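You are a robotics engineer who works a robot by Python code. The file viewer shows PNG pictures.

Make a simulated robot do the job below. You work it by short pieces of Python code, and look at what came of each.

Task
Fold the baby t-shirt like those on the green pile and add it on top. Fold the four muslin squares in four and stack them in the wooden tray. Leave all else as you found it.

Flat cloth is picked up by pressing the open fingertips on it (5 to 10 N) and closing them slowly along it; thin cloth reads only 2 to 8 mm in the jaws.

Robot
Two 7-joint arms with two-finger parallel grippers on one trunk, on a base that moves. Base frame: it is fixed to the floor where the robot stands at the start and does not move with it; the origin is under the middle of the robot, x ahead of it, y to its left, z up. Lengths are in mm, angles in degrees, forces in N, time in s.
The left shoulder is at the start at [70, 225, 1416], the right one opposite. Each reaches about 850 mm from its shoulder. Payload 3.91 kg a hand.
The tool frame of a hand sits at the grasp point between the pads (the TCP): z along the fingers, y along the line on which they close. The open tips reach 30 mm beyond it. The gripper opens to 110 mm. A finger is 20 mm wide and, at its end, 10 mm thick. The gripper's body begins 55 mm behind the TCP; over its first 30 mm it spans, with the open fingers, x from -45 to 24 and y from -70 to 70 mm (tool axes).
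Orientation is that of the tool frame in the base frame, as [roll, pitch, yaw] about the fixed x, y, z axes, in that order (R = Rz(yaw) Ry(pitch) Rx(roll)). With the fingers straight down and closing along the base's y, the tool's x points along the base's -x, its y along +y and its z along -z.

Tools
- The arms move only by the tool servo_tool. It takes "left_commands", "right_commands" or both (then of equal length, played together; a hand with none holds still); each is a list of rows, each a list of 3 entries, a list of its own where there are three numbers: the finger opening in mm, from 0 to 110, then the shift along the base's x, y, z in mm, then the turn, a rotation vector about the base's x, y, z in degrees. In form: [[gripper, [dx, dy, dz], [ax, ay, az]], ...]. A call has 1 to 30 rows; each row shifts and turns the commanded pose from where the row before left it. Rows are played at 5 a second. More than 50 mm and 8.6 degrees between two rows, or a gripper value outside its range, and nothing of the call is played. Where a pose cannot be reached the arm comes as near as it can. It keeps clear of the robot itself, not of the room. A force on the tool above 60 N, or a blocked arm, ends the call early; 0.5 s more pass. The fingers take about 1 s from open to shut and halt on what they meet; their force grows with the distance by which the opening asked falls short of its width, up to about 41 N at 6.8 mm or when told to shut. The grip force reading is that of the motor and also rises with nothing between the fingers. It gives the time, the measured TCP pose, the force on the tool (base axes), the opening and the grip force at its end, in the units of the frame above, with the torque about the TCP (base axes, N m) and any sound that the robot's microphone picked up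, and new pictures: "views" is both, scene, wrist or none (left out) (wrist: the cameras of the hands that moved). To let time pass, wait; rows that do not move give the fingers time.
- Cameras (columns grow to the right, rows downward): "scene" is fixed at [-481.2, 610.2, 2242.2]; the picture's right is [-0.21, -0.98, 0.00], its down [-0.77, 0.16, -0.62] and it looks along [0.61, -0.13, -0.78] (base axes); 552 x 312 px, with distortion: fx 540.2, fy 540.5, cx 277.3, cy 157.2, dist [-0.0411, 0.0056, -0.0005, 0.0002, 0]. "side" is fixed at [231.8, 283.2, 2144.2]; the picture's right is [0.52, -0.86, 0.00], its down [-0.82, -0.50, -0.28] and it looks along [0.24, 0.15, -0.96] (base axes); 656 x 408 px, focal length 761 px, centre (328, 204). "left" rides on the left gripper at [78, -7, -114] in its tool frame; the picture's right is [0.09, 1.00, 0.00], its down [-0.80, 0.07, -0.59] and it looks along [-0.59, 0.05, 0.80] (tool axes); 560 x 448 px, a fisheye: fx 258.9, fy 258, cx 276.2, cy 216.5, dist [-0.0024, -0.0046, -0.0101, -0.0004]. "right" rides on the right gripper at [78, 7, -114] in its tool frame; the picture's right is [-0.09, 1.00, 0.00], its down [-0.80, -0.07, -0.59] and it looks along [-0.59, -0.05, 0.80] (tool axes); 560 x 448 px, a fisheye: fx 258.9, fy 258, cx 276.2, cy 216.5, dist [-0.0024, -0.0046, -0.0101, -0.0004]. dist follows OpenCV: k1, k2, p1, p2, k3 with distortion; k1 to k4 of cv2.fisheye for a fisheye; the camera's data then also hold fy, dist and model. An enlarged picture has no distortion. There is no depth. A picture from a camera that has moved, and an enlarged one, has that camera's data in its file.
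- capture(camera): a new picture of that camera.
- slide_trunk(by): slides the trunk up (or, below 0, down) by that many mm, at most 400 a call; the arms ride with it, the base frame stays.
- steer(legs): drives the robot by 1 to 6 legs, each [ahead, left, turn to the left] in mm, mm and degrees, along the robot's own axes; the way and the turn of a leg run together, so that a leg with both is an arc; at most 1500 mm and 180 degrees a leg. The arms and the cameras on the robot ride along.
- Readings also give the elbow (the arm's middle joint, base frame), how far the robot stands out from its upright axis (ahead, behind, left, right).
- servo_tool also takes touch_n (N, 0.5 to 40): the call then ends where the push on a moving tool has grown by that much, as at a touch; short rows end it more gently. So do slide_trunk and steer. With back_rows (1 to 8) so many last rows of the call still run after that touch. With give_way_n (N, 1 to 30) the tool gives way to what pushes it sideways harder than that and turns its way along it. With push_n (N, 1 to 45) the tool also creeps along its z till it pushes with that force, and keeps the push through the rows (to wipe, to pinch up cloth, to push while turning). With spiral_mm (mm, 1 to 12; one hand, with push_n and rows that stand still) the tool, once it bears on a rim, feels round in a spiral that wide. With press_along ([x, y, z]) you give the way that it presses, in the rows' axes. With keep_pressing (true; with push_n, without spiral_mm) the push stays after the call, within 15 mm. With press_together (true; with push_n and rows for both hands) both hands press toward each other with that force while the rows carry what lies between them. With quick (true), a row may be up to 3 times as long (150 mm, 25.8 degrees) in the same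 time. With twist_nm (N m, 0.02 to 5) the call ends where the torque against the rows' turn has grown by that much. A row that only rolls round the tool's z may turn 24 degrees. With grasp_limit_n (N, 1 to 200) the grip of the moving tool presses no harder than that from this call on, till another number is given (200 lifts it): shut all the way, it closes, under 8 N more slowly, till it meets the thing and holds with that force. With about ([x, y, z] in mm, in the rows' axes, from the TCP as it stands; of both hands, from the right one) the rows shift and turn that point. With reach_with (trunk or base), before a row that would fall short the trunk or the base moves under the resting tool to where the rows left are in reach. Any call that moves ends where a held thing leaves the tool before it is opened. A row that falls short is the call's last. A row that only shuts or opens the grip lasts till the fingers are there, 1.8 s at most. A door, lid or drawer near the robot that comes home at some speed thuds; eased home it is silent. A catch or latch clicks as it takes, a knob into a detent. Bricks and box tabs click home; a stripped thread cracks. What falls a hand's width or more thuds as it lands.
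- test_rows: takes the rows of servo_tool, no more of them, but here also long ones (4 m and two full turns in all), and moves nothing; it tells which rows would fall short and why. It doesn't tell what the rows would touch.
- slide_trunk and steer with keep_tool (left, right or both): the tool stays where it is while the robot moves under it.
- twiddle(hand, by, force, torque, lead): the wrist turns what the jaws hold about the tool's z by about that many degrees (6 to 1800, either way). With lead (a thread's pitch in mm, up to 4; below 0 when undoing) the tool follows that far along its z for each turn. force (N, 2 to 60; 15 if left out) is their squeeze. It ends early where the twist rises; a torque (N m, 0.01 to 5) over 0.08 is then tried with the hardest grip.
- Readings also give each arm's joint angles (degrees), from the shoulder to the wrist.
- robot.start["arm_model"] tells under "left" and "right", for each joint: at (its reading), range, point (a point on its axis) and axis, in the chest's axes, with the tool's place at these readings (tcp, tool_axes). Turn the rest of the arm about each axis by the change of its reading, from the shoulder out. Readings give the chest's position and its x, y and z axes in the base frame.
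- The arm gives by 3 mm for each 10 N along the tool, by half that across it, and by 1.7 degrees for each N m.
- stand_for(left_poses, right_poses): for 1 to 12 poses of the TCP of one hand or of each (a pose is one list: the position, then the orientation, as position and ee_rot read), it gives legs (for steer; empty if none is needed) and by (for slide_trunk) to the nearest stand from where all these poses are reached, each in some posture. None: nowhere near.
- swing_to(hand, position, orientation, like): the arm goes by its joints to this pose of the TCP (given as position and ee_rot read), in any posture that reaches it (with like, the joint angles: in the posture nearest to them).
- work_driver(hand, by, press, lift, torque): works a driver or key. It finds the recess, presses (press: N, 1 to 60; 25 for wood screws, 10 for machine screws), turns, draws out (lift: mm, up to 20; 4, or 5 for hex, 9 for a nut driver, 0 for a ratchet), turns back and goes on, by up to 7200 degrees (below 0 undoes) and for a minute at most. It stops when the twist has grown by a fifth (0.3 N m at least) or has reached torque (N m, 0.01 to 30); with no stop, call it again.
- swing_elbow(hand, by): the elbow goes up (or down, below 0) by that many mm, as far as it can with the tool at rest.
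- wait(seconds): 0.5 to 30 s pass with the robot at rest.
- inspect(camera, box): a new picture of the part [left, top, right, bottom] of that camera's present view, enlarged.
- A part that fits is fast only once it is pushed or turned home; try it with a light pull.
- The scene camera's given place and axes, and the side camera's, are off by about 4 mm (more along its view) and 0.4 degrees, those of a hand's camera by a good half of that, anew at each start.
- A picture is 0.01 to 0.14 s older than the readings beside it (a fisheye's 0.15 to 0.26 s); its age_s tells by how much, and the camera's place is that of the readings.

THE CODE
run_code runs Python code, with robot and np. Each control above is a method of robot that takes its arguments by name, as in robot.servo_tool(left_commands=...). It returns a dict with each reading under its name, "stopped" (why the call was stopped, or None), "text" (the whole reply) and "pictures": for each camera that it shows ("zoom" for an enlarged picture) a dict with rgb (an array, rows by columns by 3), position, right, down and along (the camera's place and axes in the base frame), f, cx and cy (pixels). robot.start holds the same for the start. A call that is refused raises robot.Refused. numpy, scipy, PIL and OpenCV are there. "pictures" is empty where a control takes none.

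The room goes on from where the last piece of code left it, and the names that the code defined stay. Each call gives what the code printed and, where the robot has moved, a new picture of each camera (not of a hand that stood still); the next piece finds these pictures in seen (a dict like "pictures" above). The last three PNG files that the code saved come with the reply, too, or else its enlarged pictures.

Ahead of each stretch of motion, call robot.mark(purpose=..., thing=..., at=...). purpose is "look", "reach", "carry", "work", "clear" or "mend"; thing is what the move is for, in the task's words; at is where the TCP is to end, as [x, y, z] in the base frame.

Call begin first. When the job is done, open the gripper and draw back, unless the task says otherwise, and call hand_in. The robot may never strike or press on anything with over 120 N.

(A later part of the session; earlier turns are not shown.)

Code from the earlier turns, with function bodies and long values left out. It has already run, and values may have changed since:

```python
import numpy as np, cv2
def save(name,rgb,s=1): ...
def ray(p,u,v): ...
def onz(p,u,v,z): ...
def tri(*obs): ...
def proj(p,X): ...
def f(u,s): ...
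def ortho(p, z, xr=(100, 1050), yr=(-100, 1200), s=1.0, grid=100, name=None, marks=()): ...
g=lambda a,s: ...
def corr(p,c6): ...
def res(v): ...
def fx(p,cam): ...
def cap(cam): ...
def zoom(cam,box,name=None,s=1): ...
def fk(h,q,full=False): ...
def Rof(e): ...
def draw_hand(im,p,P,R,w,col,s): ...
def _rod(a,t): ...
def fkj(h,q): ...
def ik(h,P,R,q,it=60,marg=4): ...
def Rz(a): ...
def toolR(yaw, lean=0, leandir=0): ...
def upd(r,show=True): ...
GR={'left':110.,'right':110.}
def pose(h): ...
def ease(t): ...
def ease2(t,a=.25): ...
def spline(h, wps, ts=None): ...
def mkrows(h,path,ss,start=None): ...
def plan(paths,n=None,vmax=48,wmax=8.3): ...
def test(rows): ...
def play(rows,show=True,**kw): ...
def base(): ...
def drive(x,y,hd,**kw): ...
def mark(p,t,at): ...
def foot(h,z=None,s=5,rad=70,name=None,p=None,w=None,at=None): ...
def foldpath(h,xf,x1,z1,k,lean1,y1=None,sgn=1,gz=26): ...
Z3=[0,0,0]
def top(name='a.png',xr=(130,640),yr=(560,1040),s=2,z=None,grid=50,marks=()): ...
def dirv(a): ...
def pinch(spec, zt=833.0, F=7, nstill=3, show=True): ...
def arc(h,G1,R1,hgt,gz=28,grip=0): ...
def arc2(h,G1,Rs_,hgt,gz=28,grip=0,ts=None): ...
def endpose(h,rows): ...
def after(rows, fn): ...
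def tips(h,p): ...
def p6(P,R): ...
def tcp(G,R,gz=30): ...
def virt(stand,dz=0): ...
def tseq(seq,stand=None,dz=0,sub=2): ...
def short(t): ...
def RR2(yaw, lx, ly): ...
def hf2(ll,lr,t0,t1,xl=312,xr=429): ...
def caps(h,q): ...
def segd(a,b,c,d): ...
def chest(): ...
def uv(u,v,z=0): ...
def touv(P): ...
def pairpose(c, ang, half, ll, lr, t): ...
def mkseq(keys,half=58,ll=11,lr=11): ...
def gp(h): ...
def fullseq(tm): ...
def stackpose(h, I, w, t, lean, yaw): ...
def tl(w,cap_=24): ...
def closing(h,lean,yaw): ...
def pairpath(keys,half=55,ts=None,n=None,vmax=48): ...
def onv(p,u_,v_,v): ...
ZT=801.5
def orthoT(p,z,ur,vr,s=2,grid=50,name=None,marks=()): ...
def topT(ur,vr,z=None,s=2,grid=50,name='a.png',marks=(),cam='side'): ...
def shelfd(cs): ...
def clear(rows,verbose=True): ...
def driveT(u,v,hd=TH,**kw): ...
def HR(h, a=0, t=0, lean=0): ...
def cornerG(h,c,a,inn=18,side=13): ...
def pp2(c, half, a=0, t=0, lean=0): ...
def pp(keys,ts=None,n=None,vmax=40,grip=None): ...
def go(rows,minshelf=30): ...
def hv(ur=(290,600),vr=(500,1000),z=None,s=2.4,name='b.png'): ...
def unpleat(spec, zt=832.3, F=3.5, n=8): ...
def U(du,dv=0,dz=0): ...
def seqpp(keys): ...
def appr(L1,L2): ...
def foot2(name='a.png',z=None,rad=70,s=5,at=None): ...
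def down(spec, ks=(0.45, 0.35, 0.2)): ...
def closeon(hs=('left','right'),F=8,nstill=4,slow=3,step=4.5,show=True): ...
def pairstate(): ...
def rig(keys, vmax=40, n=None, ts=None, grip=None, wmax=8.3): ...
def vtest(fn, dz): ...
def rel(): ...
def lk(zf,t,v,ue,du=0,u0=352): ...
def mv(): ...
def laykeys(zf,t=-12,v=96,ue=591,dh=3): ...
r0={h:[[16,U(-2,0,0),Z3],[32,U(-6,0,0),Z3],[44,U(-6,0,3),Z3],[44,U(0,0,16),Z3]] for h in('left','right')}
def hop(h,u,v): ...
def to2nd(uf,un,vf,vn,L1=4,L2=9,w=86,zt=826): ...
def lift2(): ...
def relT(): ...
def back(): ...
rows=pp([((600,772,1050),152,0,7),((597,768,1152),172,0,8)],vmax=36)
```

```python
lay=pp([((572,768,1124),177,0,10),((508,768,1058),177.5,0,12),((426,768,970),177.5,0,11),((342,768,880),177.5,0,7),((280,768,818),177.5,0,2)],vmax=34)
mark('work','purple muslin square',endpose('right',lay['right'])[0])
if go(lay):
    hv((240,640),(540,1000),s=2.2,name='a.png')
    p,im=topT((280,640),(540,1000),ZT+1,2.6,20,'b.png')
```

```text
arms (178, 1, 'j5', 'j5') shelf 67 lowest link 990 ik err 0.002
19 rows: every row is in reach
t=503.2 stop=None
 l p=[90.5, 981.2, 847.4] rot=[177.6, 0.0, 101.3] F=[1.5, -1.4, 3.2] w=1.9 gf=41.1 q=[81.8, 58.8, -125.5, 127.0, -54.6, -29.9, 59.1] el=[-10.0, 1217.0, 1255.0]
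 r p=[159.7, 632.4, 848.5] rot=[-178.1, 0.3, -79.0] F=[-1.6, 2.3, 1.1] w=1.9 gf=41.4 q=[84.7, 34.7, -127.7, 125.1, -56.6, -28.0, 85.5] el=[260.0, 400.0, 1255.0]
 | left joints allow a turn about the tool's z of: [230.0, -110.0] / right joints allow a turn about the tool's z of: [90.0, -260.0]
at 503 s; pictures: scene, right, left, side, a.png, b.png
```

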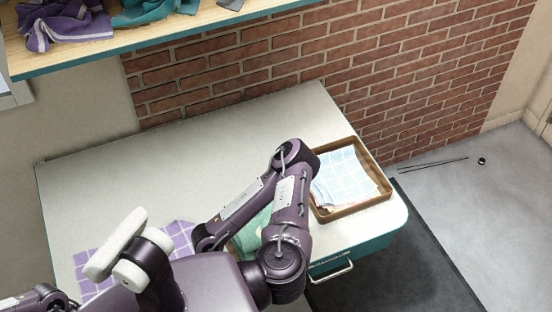

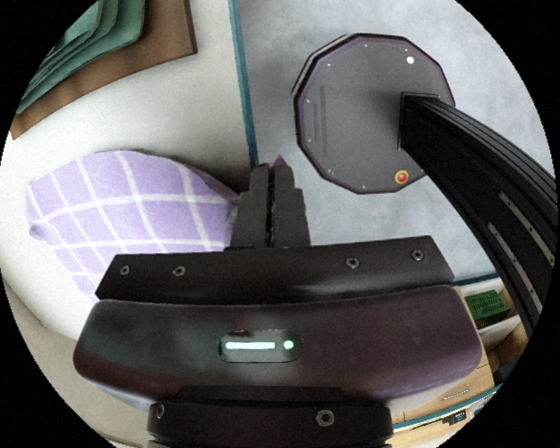

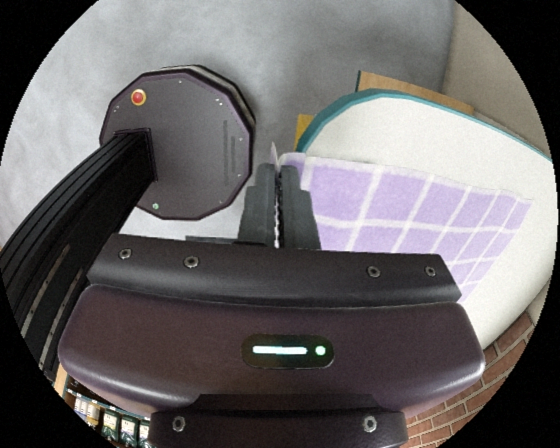

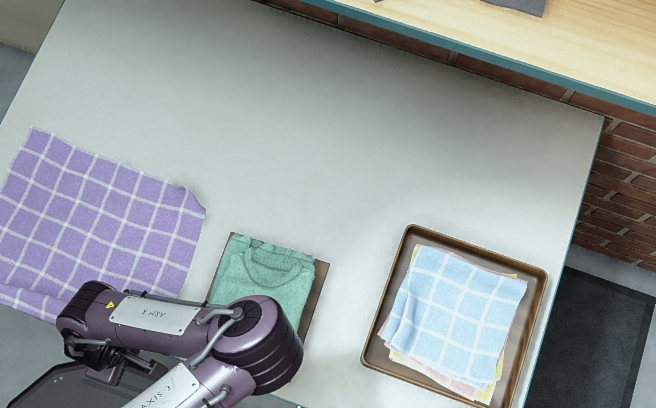

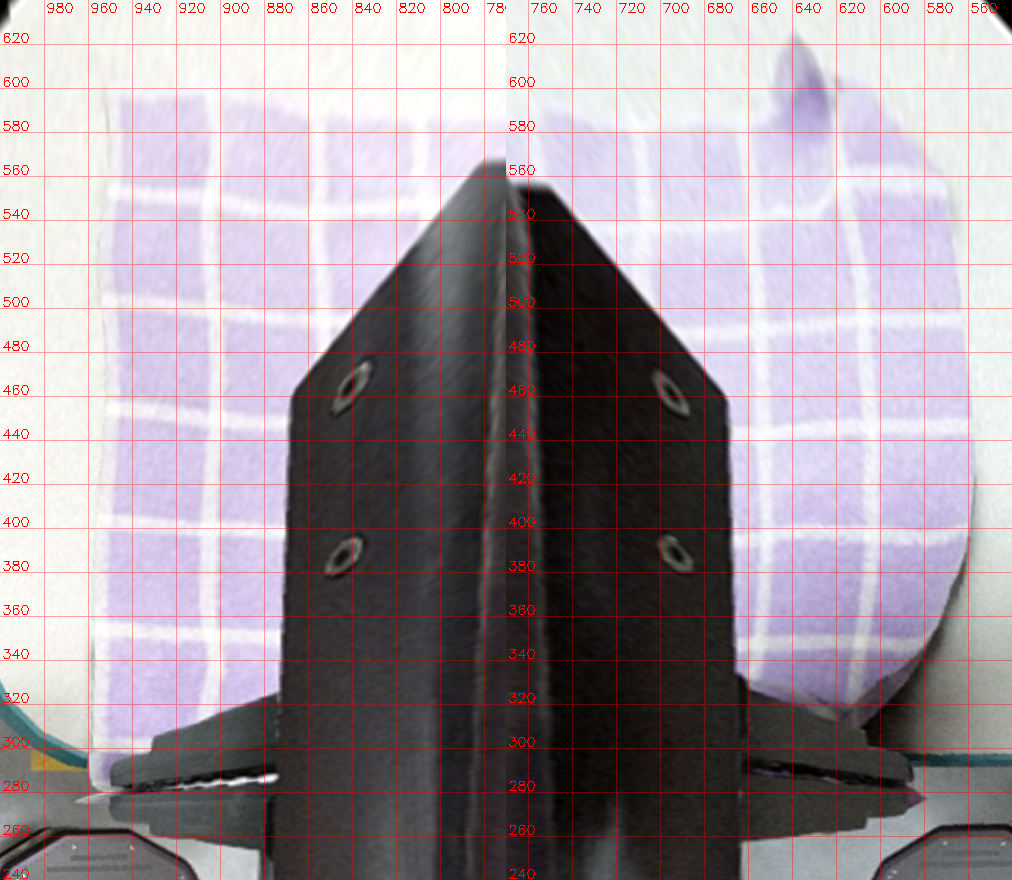

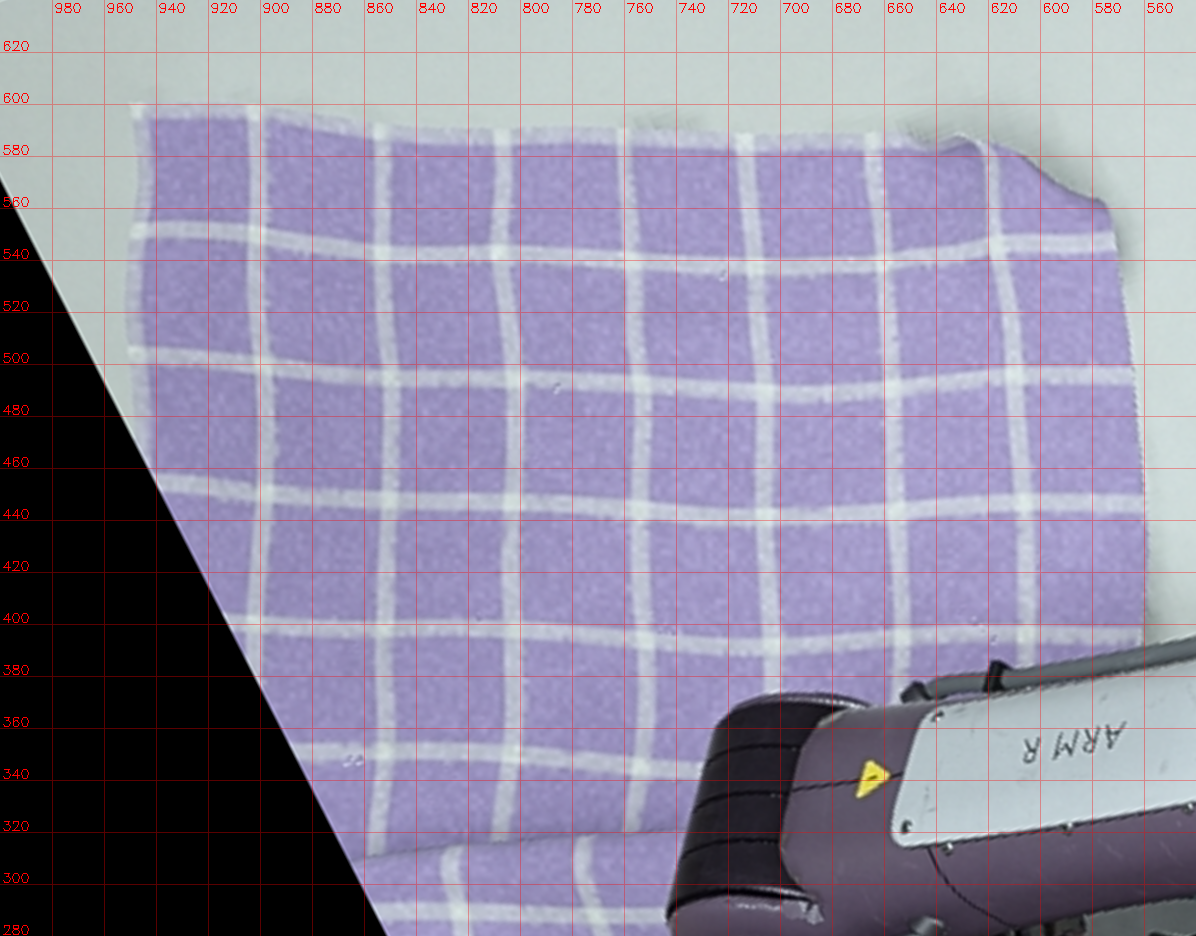

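```python
import inspect as _i
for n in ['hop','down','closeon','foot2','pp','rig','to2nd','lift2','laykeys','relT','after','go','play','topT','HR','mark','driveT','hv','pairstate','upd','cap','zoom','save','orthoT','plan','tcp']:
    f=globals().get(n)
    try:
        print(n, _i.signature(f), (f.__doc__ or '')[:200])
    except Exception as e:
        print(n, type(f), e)
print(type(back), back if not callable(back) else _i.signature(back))
print(r0)
print(GR)
for h in ('left','right'):
    print(h, pose(h))
print(base())
```

```text
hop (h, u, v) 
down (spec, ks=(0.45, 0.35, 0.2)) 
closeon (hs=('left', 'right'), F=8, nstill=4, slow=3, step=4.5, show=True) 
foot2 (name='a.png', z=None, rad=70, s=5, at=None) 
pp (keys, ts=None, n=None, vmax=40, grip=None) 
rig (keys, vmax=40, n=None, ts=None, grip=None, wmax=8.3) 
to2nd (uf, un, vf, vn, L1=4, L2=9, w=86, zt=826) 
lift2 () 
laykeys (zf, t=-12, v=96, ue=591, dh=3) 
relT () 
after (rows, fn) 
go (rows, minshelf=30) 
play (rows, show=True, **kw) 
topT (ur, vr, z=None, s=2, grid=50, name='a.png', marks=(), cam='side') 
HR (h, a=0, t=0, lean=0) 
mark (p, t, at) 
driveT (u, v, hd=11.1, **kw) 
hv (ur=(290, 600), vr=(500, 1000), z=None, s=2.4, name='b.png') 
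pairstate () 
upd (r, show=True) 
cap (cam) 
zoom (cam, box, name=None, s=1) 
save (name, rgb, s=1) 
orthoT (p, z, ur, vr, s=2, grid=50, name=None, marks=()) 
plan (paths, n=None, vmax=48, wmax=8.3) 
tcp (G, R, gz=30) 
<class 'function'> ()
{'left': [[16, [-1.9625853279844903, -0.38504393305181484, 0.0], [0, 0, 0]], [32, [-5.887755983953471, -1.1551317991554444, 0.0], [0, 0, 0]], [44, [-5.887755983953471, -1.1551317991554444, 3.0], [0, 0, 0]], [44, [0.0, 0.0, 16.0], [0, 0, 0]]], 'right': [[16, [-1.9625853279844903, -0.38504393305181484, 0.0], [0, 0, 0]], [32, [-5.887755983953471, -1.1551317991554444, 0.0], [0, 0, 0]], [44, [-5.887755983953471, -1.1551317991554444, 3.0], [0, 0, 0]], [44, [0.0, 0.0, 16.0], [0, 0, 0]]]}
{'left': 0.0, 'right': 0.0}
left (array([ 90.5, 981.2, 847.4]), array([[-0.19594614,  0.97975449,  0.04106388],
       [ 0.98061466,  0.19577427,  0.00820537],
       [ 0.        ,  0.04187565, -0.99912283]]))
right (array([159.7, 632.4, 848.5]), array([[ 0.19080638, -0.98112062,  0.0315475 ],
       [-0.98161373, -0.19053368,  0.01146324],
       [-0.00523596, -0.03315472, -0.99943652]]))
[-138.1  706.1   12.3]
at 503 s; pictures: none, as the robot has not moved
```

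```python
rows=hop('right',390,580)
print({h:len(v) for h,v in rows.items()})
mark('reach','purple muslin square',uv(390,580,832))
go(rows)
foot2(z=802)
topT((250,650),(500,1010),802,2,20,'b.png')
```

```text
{'right': 11}
arms (224, 1, 'j6', 'j6') shelf 310 lowest link 987 ik err 0.001
11 rows: every row is in reach
t=506.3 stop=None
 l p=[91.0, 981.6, 847.8] rot=[177.6, -0.2, 101.3] F=[0.6, -0.5, 2.3] w=1.9 gf=40.7 q=[81.7, 58.6, -125.6, 126.7, -54.5, -30.0, 59.1] el=[-9.0, 1217.0, 1256.0]
 r p=[271.9, 644.7, 846.0] rot=[179.9, 0.0, -79.0] F=[-1.3, -0.4, 0.0] w=40.6 gf=0.0 q=[87.4, 34.0, -123.8, 106.5, -56.3, -11.7, 71.1] el=[263.0, 405.0, 1270.0]
 | right joints allow a turn about the tool's z of: [110.0, -250.0]
left [279.5 945.8 802. ]
right [390.9 580.3 802. ]
at 506 s; pictures: scene, right, side, a.png, b.png
```

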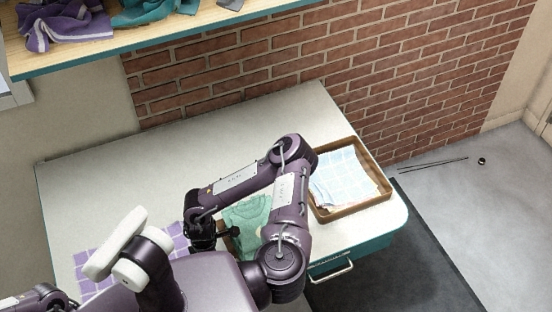

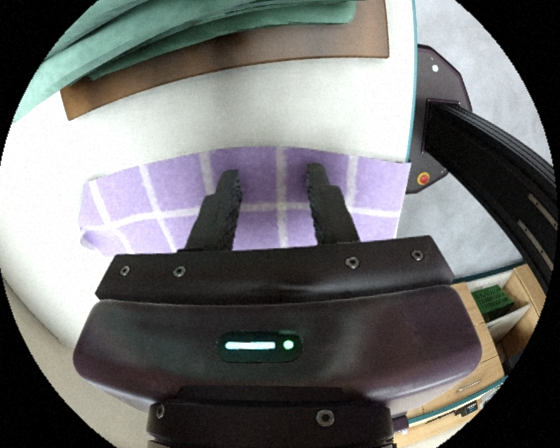

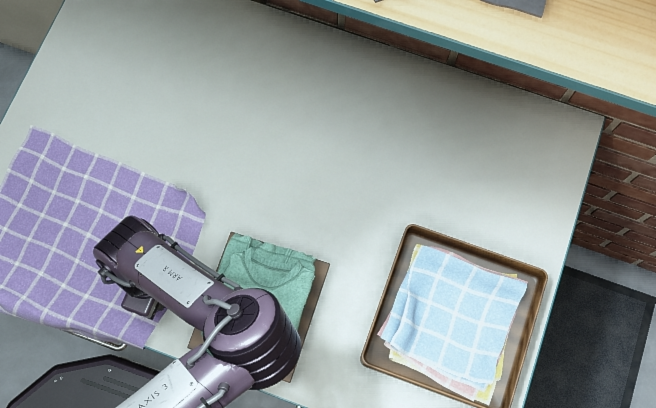

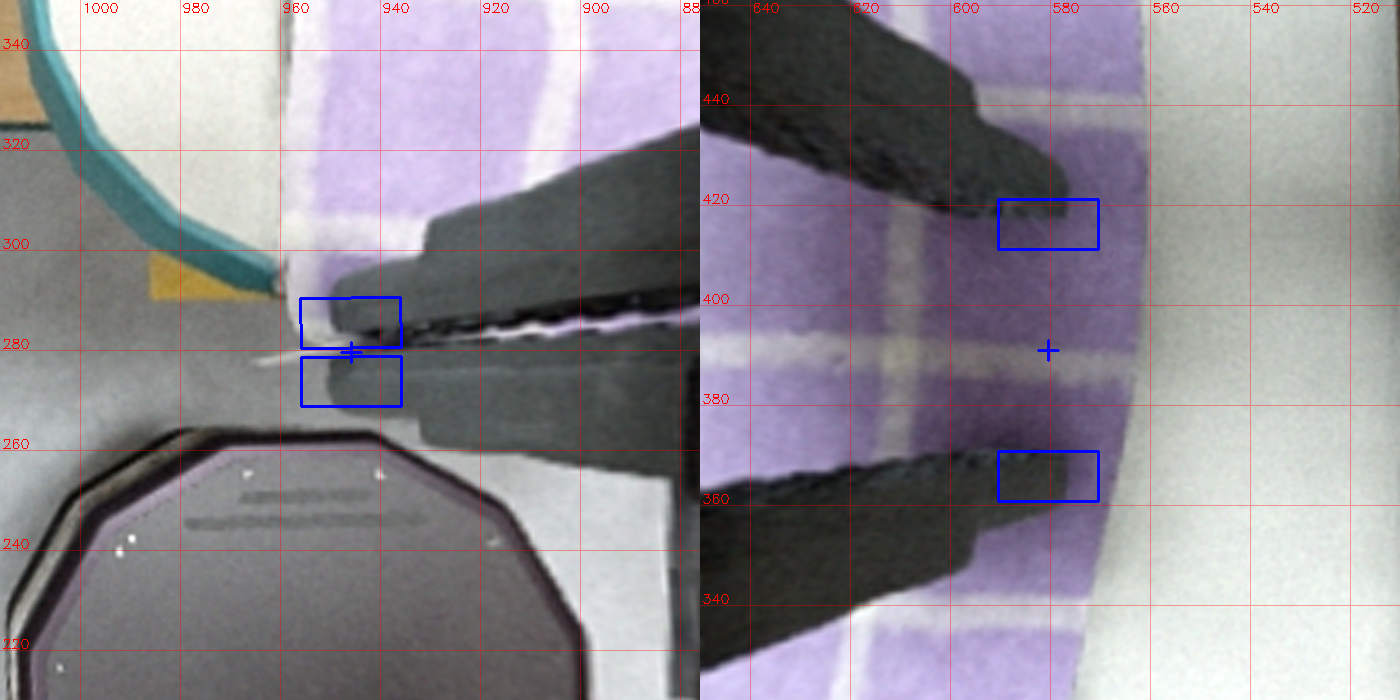

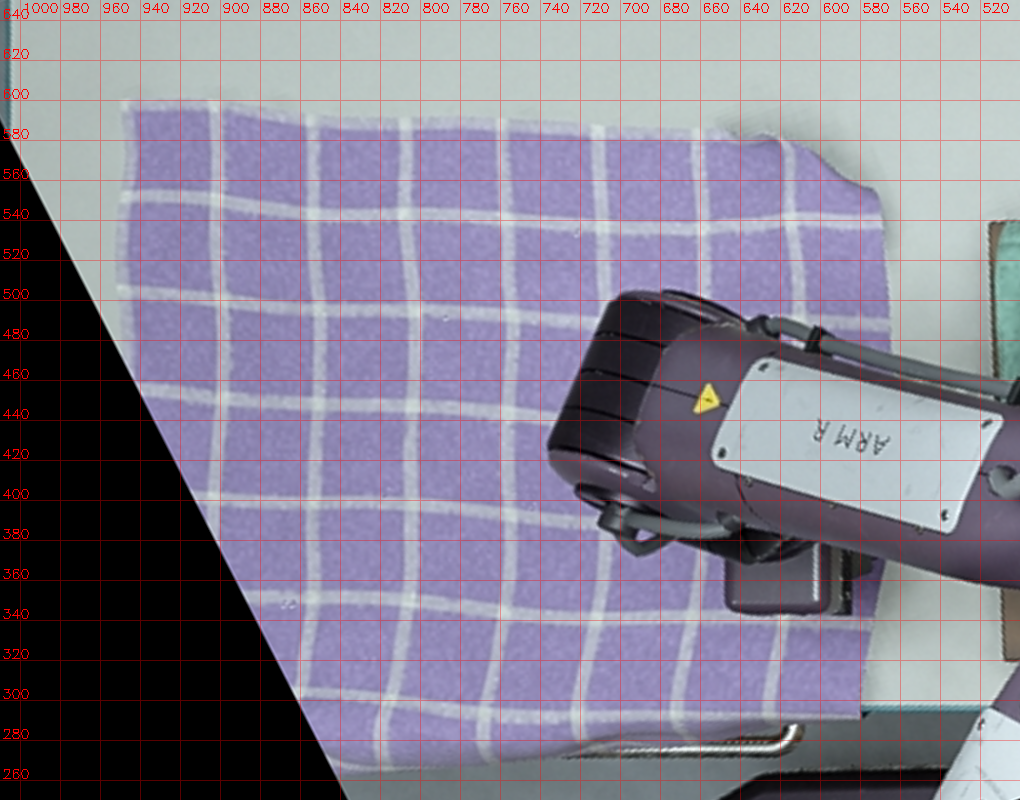

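```python
mark('reach','purple muslin square',uv(387.7,580,831))
play(down({'right':(387.7,580,801.3,41,HR('right',0,0,0))},ks=(.5,.35,.15)))
mark('reach','purple muslin square',uv(398,936,832))
go(hop('left',398,936))
foot2(z=802)
```

```text
t=507.6 stop=None
 l p=[91.0, 981.6, 847.8] rot=[177.6, -0.2, 101.3] F=[0.6, -0.6, 2.4] w=1.9 gf=41.0 q=[81.7, 58.6, -125.6, 126.7, -54.5, -30.0, 59.1] el=[-9.0, 1217.0, 1256.0]
 r p=[268.4, 644.0, 831.4] rot=[180.0, 0.0, -79.0] F=[-1.3, -0.2, 2.1] w=40.6 gf=0.1 q=[85.4, 33.4, -124.4, 105.1, -54.8, -12.9, 70.3] el=[263.0, 407.0, 1260.0]
 | right joints allow a turn about the tool's z of: [110.0, -250.0]
arms (231, 11, 'j6', 'j6') shelf 314 lowest link 971 ik err 0.002
12 rows: every row is in reach
t=510.5 stop=None
 l p=[210.2, 994.9, 845.8] rot=[-179.8, 0.1, 100.9] F=[0.3, 0.4, 3.3] w=40.6 gf=0.1 q=[83.0, 46.4, -117.0, 105.1, -59.9, -12.7, 54.9] el=[49.0, 1186.0, 1255.0]
 r p=[268.3, 643.8, 831.5] rot=[180.0, 0.0, -79.0] F=[-0.8, -0.2, 1.8] w=40.6 gf=0.1 q=[85.7, 33.6, -124.3, 105.6, -55.0, -12.9, 70.5] el=[263.0, 407.0, 1260.0]
 | left joints allow a turn about the tool's z of: [240.0, -120.0]
left [397.7 935.8 802. ]
right [387.2 580.1 802. ]
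at 511 s; pictures: scene, right, left, side, a.png
```

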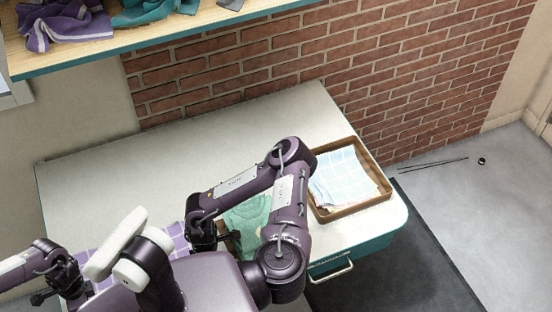

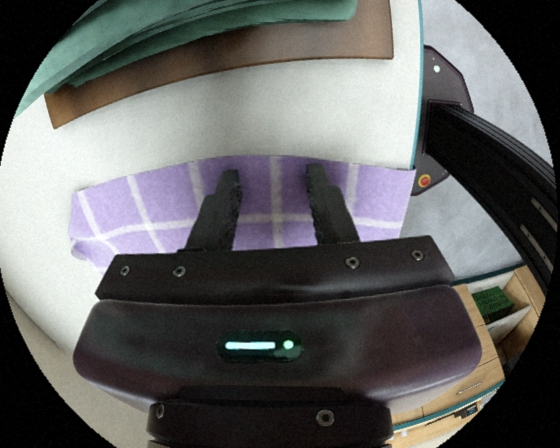

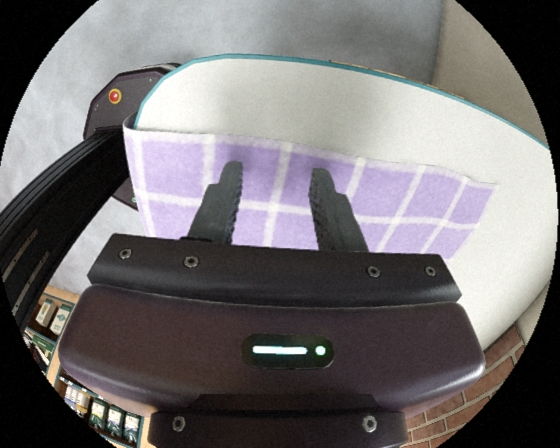

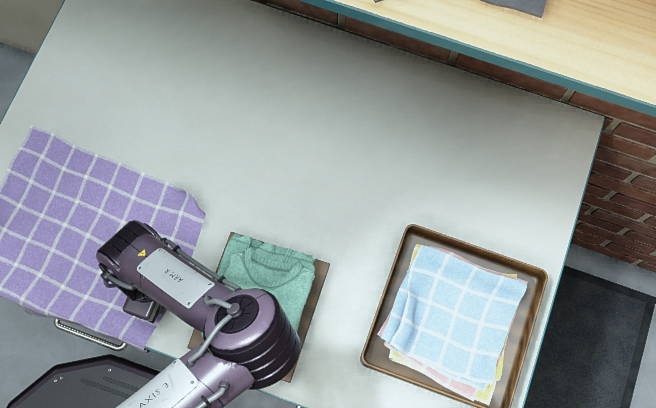

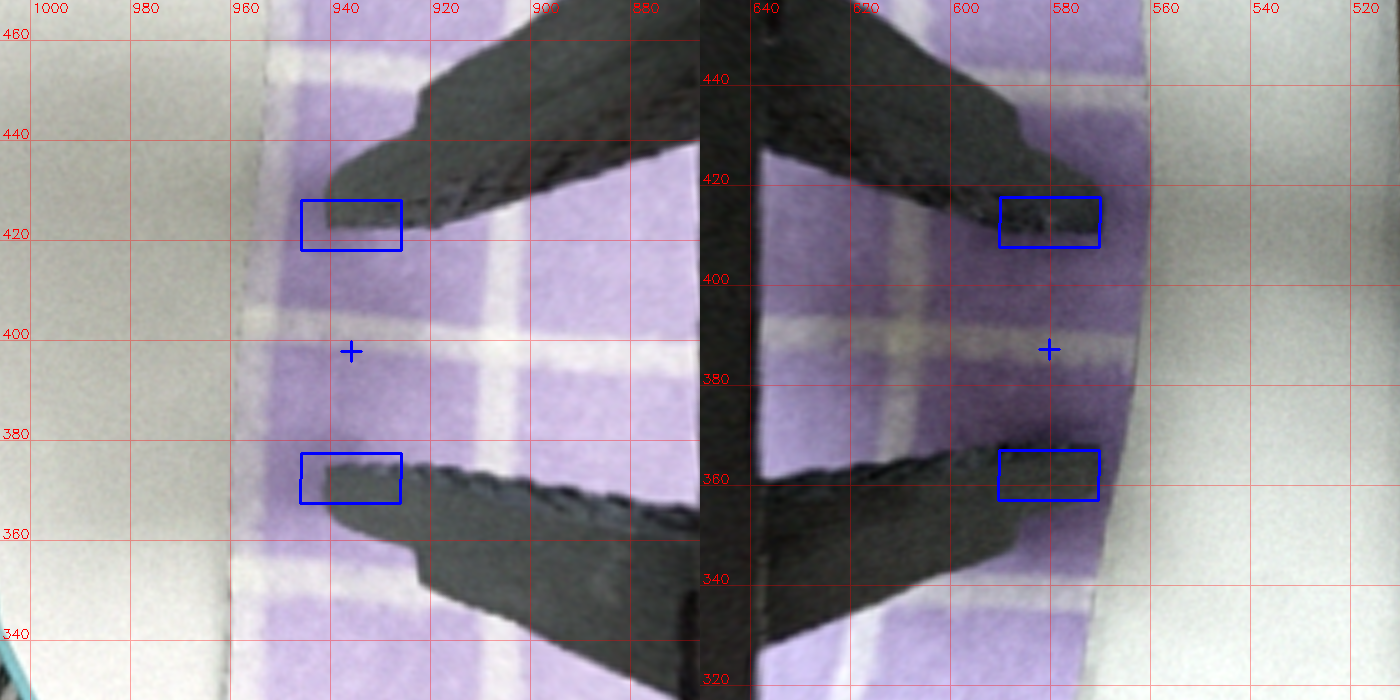

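```python
R0=HR('left',0,0,0);R1=HR('left',-3,0,0)
from scipy.spatial.transform import Rotation as Rot
print(Rot.from_matrix(R1@R0.T).as_rotvec(degrees=True))
sg=np.sign(Rot.from_matrix(R1@R0.T).as_rotvec(degrees=True)[2])
aL=-3 if sg<0 else 3
mark('reach','purple muslin square',uv(402.3,939,832))
play(down({'left':(402.3,939,801.8,41,HR('left',aL,0,0))},ks=(.5,.35,.15)))
mark('work','purple muslin square',uv(402.3,939,830))
closeon(F=9,nstill=3,slow=3,step=5)
foot2(z=802)
print(pairstate())
```

```text
[  0.    0.  -81.9]
Traceback (most recent call last):
  File "code157", line 7, in <module>
    play(down({'left':(402.3,939,801.8,41,HR('left',aL,0,0))},ks=(.5,.35,.15)))
    ~~~~^^^^^^^^^^^^^^^^^^^^^^^^^^^^^^^^^^^^^^^^^^^^^^^^^^^^^^^^^^^^^^^^^^^^^^^
  File "code11", line 60, in play
    r=robot.servo_tool(**{h+'_commands':rr[i:i+30] for h,rr in rows.items()},**kw)
Refused: row 1 steps farther than a row can; nothing moved
at 511 s; pictures: scene, side
```

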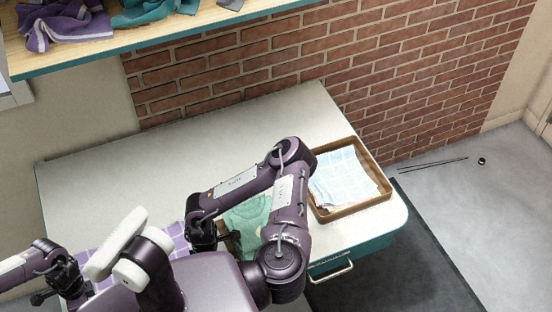

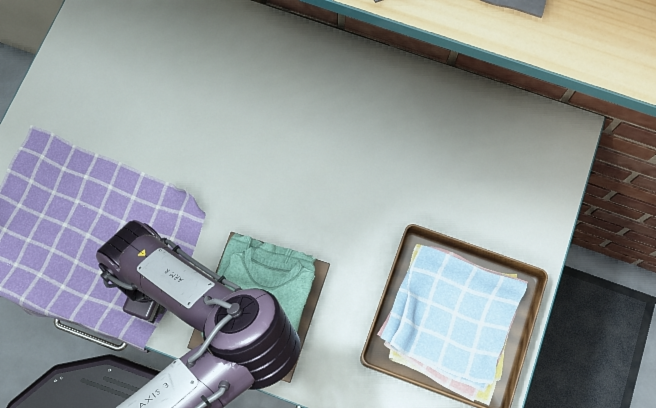

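```python
import types
def names(co):
    s=set(co.co_names)
    for c in co.co_consts:
        if isinstance(c,types.CodeType): s|=names(c)
    return s
for n,f in list(globals().items()):
    if isinstance(f,types.FunctionType) and f.__globals__ is globals():
        u_=names(f.__code__)&{'R0','R1','Rot','sg','aL','rows','n','f','h','time','_i','names','types','u_'}
        if u_: print(n,u_)
import dis
dis.dis(HR)
print(R0)
```

```text
g {'f'}
corr {'Rot'}
names {'names', 'types'}
res {'names'}
fk {'Rot'}
Rof {'Rot'}
ik {'Rot'}
Rz {'Rot'}
toolR {'Rot', 'R0'}
spline {'Rot'}
mkrows {'Rot'}
test {'Rot'}
foldpath {'Rot'}
arc {'Rot'}
arc2 {'Rot'}
endpose {'Rot'}
after {'Rot'}
p6 {'Rot'}
tseq {'Rot'}
RR2 {'Rot'}
chest {'Rot'}
clear {'Rot'}
pp {'Rot'}
closing {'Rot'}
down {'Rot'}
rig {'Rot'}
 23           RESUME                   0

 25           LOAD_GLOBAL              1 (Rz + NULL)
              LOAD_GLOBAL              2 (TH)
              LOAD_FAST                1 (a)
              BINARY_OP                0 (+)
              LOAD_CONST               1 (90)
              BINARY_OP               10 (-)
              CALL                     1
              LOAD_FAST                0 (h)
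              LOAD_CONST               2 ('left')
              COMPARE_OP              88 (bool(==))
              POP_JUMP_IF_FALSE       14 (to L1)
              LOAD_GLOBAL              5 (RR2 + NULL)
              LOAD_CONST               3 (0)
              LOAD_FAST_LOAD_FAST     50 (lean, t)
              CALL                     3
              BINARY_OP                4 (@)
              RETURN_VALUE
      L1:     LOAD_GLOBAL              5 (RR2 + NULL)
              LOAD_CONST               4 (180)
              LOAD_FAST                3 (lean)
              UNARY_NEGATIVE
              LOAD_FAST                2 (t)
              CALL                     3
              BINARY_OP                4 (@)
              RETURN_VALUE
[[-0.19252197  0.98129266  0.        ]
 [ 0.98129266  0.19252197  0.        ]
 [ 0.          0.         -1.        ]]
at 511 s; pictures: none, as the robot has not moved
```

```python
dis.dis(toolR); dis.dis(RR2)
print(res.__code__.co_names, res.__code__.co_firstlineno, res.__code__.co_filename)
_nm=names
for _n,_f in list(globals().items()):
    if isinstance(_f,types.FunctionType) and _f.__globals__ is globals() and 'res' in _nm(_f.__code__): print('uses res',_n)
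R0=np.diag([-1.,1.,-1.])
for _h in ('left','right'):
    print(_h, Rot.from_matrix(HR(_h,0,0,0)@pose(_h)[1].T).as_rotvec(degrees=True))
print(Rot.from_matrix(HR('left',-3,0,0)@HR('left',0,0,0).T).as_rotvec(degrees=True))
```

```text
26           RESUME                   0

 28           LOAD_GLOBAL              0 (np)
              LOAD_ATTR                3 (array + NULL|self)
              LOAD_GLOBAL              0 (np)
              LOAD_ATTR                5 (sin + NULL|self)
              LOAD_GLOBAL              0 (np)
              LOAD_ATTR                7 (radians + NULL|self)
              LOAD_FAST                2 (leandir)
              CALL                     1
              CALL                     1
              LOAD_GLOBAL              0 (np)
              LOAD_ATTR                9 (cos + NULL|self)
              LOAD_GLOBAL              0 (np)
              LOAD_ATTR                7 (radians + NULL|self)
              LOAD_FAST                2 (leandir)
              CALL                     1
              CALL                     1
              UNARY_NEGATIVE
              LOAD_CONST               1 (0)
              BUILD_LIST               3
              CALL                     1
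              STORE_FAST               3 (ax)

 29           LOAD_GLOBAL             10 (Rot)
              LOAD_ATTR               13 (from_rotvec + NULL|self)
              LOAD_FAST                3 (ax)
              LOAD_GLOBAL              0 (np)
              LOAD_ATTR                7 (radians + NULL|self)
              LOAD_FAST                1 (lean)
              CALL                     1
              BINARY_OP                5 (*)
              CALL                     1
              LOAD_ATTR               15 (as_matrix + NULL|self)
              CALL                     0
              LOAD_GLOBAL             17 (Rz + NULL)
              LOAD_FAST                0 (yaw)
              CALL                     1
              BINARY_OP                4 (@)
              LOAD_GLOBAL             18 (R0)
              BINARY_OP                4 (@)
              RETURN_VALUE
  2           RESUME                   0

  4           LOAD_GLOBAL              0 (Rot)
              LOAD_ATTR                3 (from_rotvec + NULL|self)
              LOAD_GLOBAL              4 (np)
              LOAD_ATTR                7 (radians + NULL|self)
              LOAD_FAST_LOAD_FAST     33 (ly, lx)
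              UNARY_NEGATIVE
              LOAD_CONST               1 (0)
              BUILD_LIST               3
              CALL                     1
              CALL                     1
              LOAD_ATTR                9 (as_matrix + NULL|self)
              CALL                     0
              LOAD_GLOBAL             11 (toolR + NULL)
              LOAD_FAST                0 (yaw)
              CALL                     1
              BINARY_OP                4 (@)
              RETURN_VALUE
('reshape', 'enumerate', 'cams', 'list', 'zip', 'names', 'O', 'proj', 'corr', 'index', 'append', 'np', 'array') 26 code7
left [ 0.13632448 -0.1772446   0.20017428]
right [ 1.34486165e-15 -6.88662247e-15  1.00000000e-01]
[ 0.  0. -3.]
at 511 s; pictures: none, as the robot has not moved
```

```python
mark('reach','purple muslin square',uv(402.3,939,832))
play(down({'left':(402.3,939,801.8,41,HR('left',-2,0,0))},ks=(.5,.35,.15)))
mark('work','purple muslin square',uv(402.3,939,830))
closeon(F=9,nstill=3,slow=3,step=5)
foot2(z=802)
print(pairstate())
```

```text
t=511.5 stop=None
 l p=[213.6, 998.6, 831.8] rot=[-179.7, 0.1, 99.5] F=[0.0, 0.6, 2.1] w=40.6 gf=0.1 q=[81.5, 45.5, -117.6, 102.5, -58.0, -12.7, 51.9] el=[52.0, 1183.0, 1249.0]
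 r p=[268.3, 643.8, 831.5] rot=[179.9, 0.0, -79.0] F=[-0.7, 0.0, 1.7] w=40.6 gf=0.1 q=[85.7, 33.6, -124.3, 105.6, -55.0, -12.9, 70.5] el=[263.0, 407.0, 1260.0]
 | left joints allow a turn about the tool's z of: [230.0, -130.0]
t=517.6 stop=None
 l p=[214.8, 998.6, 831.2] rot=[179.9, 0.1, 99.2] F=[1.0, 1.0, 7.3] w=1.9 gf=41.4 q=[81.2, 45.3, -117.4, 102.0, -57.8, -12.8, 51.3] el=[53.0, 1183.0, 1247.0]
 r p=[269.0, 643.7, 831.1] rot=[-179.9, 0.2, -78.7] F=[-1.8, -1.8, 10.4] w=1.9 gf=41.5 q=[85.4, 33.8, -124.1, 105.3, -54.9, -13.0, 69.7] el=[262.0, 405.0, 1259.0]
 | left joints allow a turn about the tool's z of: [230.0, -130.0] / right joints allow a turn about the tool's z of: [110.0, -250.0]
left [403.1 938.5 802. ]
right [387.9 580.  802. ]
(array([395.5, 759.2, 801.2]), np.float64(-2.4278230152888662), np.float64(179.42798020982235), np.float64(0.10000000000002274))
at 518 s; pictures: scene, right, left, side, a.png
```

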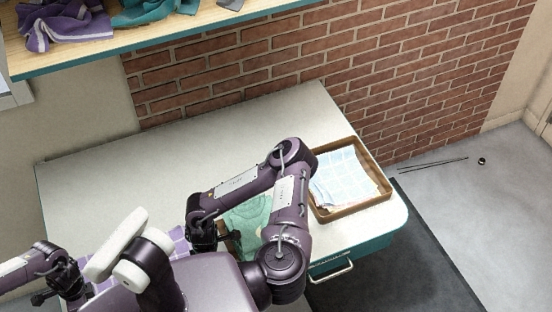

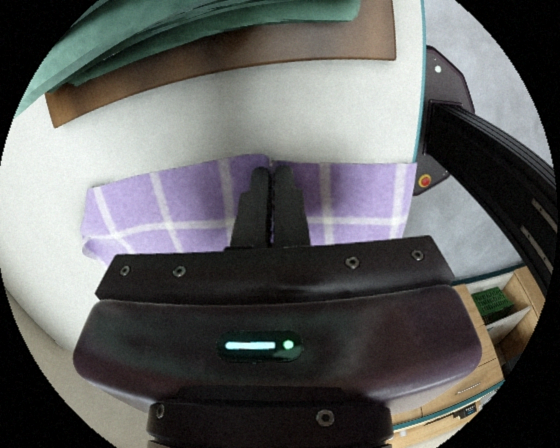

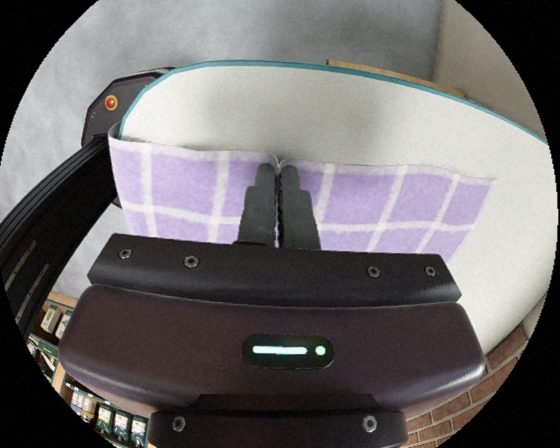

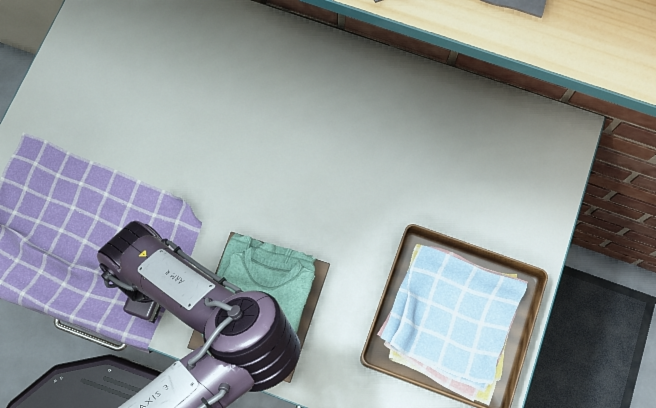

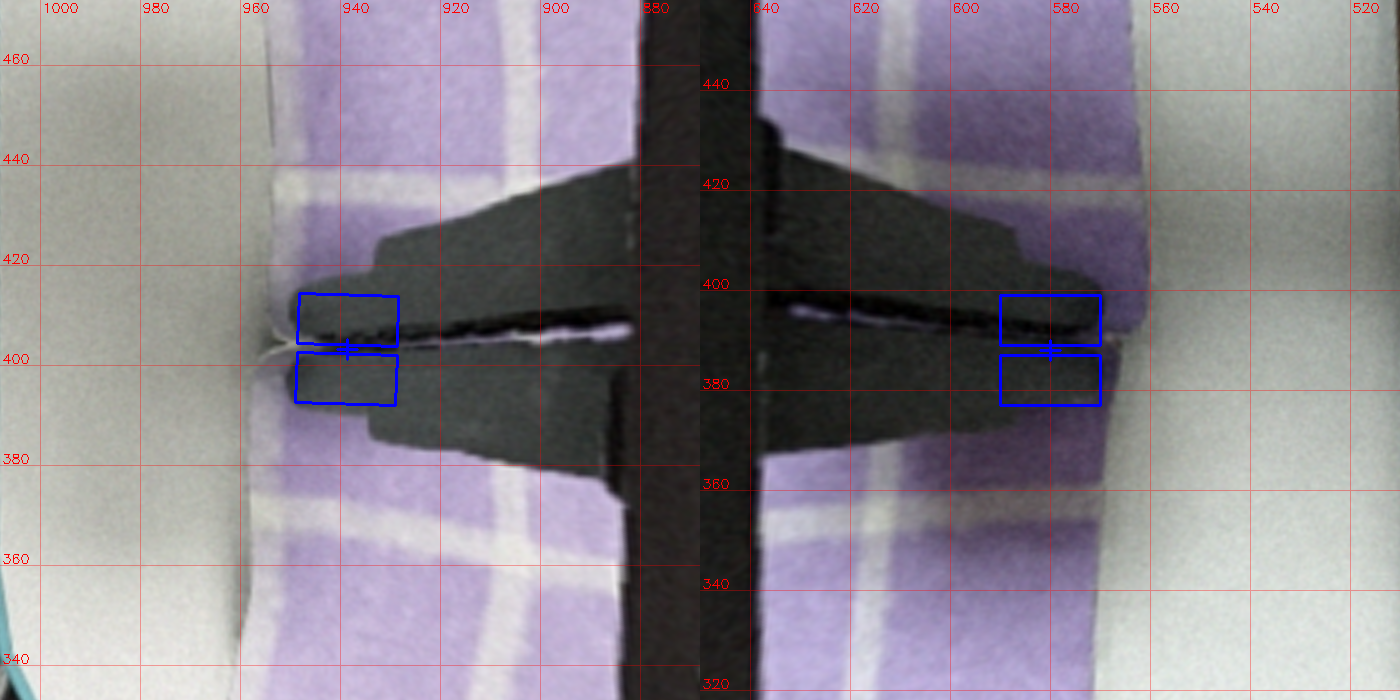

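```python
rows=pp([((385,762,870),179.5,-1.2,0),((355,766,960),180,0,-3),((315,768,1012),180,0,-7)],vmax=34)
mark('work','purple muslin square',uv(315,588,1042))
go(rows)
print(pairstate())
```

```text
arms (229, 9, 'j6', 'j6') shelf 281 lowest link 979 ik err 0.001
10 rows: every row is in reach
t=520.2 stop=None
 l p=[129.7, 992.0, 1038.6] rot=[-172.8, -0.1, 101.2] F=[1.4, 0.3, 0.5] w=1.9 gf=41.7 q=[120.1, 58.2, -121.0, 134.2, -78.3, 14.2, 71.1] el=[-21.0, 1212.0, 1369.0]
 r p=[199.2, 637.9, 1038.9] rot=[173.4, -0.2, -79.2] F=[-0.8, 0.0, -0.8] w=1.9 gf=40.8 q=[115.8, 41.3, -114.4, 134.1, -71.8, 15.5, 91.8] el=[230.0, 366.0, 1387.0]
 | left joints allow a turn about the tool's z of: [240.0, -100.0] / right joints allow a turn about the tool's z of: [80.0, -270.0]
(array([ 314.7,  768. , 1009. ]), np.float64(0.04761421024118144), np.float64(180.4938090901737), np.float64(-0.3000000000000682))
at 520 s; pictures: scene, right, left, side
```

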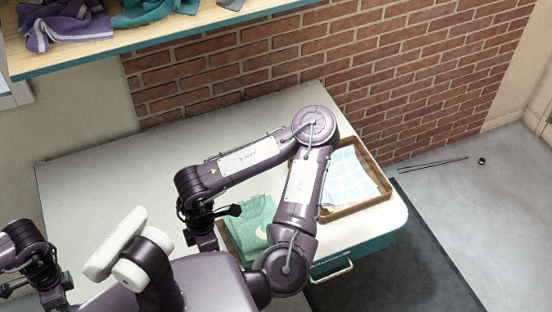

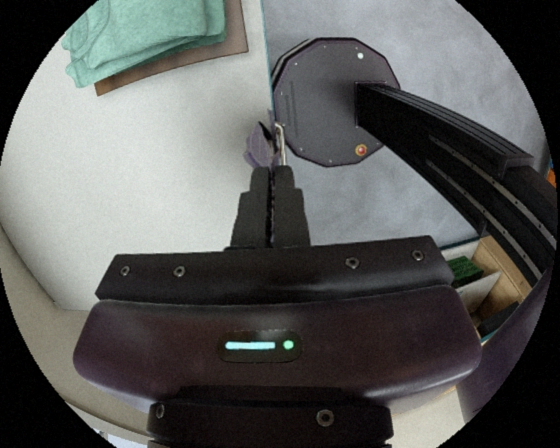

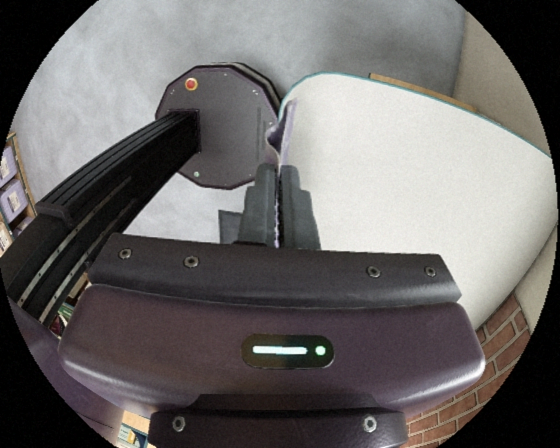

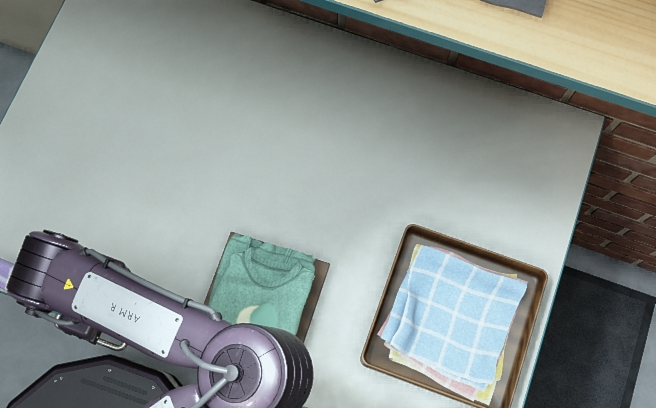

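```python
zoom('right',[215,90,325,200],'a.png')
zoom('left',[225,80,335,190],'b.png')
```

```text
at 521 s; pictures: a.png, b.png
```

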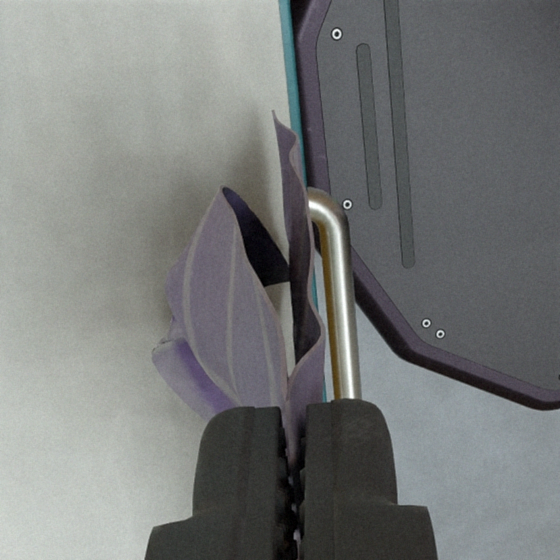

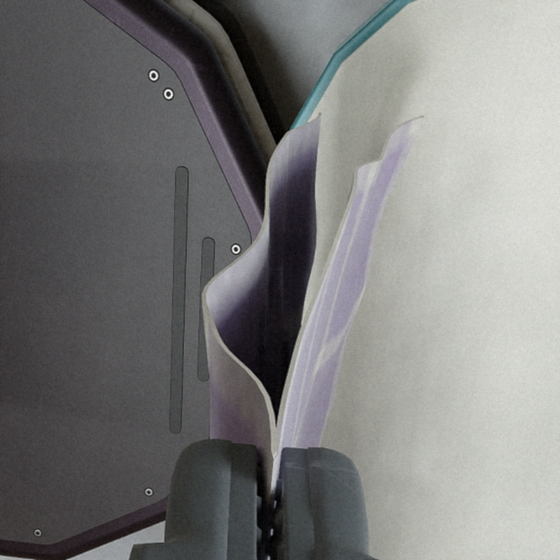

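```python
rows=pp([((302,768,992),180.3,0,-8),((283,768,972),180.5,0,-10),((255,768,962),180.5,0,-11)],vmax=16)
mark('work','purple muslin square',uv(255,588,992))
go(rows)
print(pairstate())
zoom('right',[205,90,325,210],'a.png')
zoom('left',[225,80,345,200],'b.png')
```

```text
arms (229, 1, 'j6', 'j6') shelf 301 lowest link 1129 ik err 0.002
7 rows: every row is in reach
t=523.6 stop=None
 l p=[73.7, 980.9, 991.8] rot=[-169.2, 0.2, 101.1] F=[1.0, 1.8, 1.1] w=1.9 gf=40.8 q=[112.7, 61.3, -124.8, 140.1, -75.2, 6.1, 73.5] el=[-26.0, 1221.0, 1342.0]
 r p=[142.7, 627.4, 991.4] rot=[168.7, 0.1, -78.7] F=[0.3, -0.3, 0.8] w=1.9 gf=41.4 q=[107.3, 40.4, -117.5, 138.6, -68.4, 8.1, 95.7] el=[244.0, 373.0, 1354.0]
 | left joints allow a turn about the tool's z of: [240.0, -100.0] / right joints allow a turn about the tool's z of: [70.0, -270.0]
(array([255.2, 768.2, 962.2]), np.float64(-0.09546635905190216), np.float64(180.0189800043858), np.float64(0.2999999999999545))
at 524 s; pictures: scene, right, left, side, a.png, b.png
```

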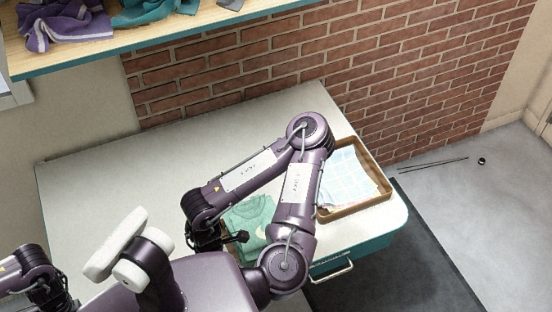

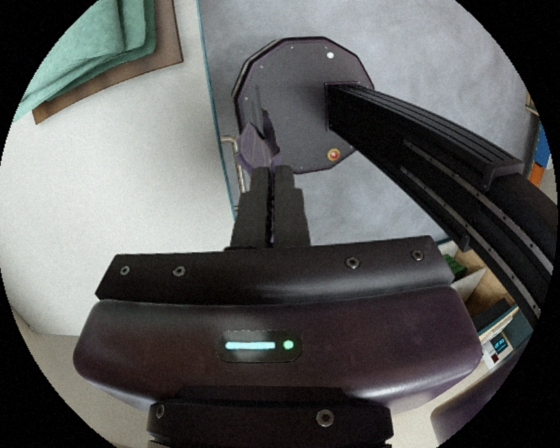

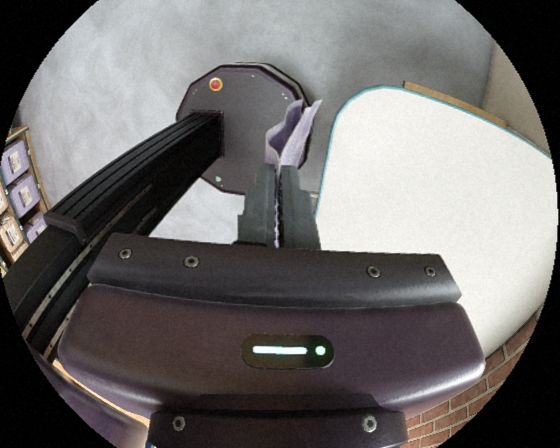

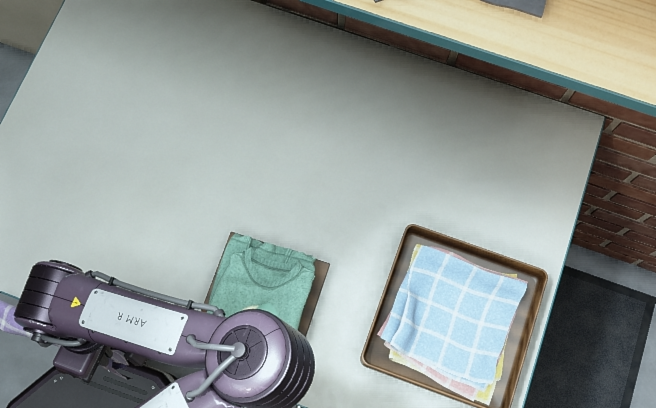

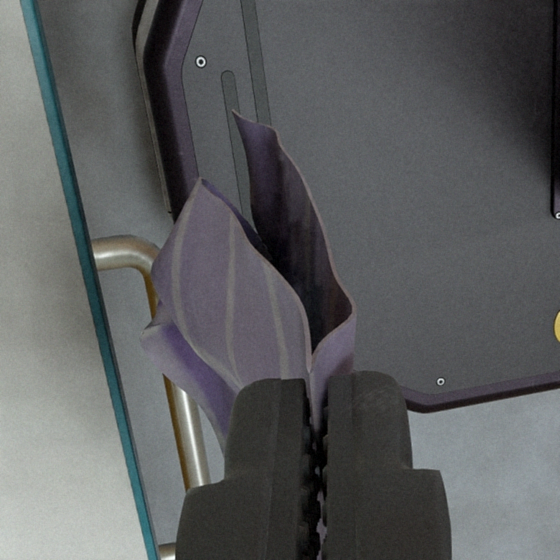

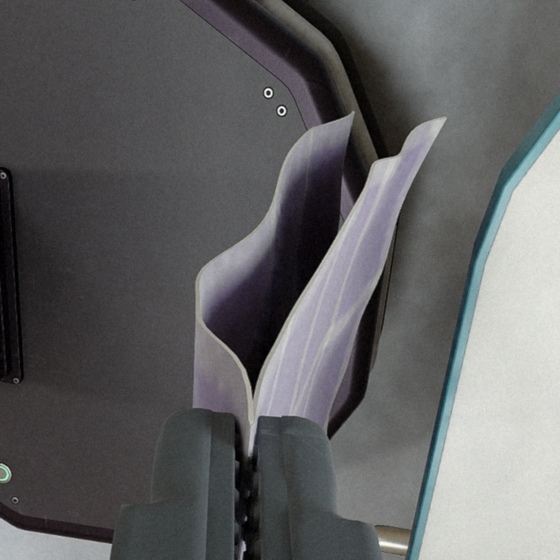

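```python
rows={'left':[[0,U(45,8,110),Z3],[0,Z3,Z3],[0,U(-22,-5,-30),Z3],[0,U(-8,-3,-25),Z3]],
      'right':[[0,U(45,14,110),Z3],[0,Z3,Z3],[0,U(-22,-8,-30),Z3],[0,U(-8,-6,-25),Z3]]}
print(robot.test_rows(left_commands=rows['left'],right_commands=rows['right'])['text'])
print(clear(rows))
```

```text
every row is in reach
arms (224, 1, 'j6', 'j6') shelf 305 lowest link 1184 ik err 0.001
(224, 305)
at 526 s; pictures: scene, side
```

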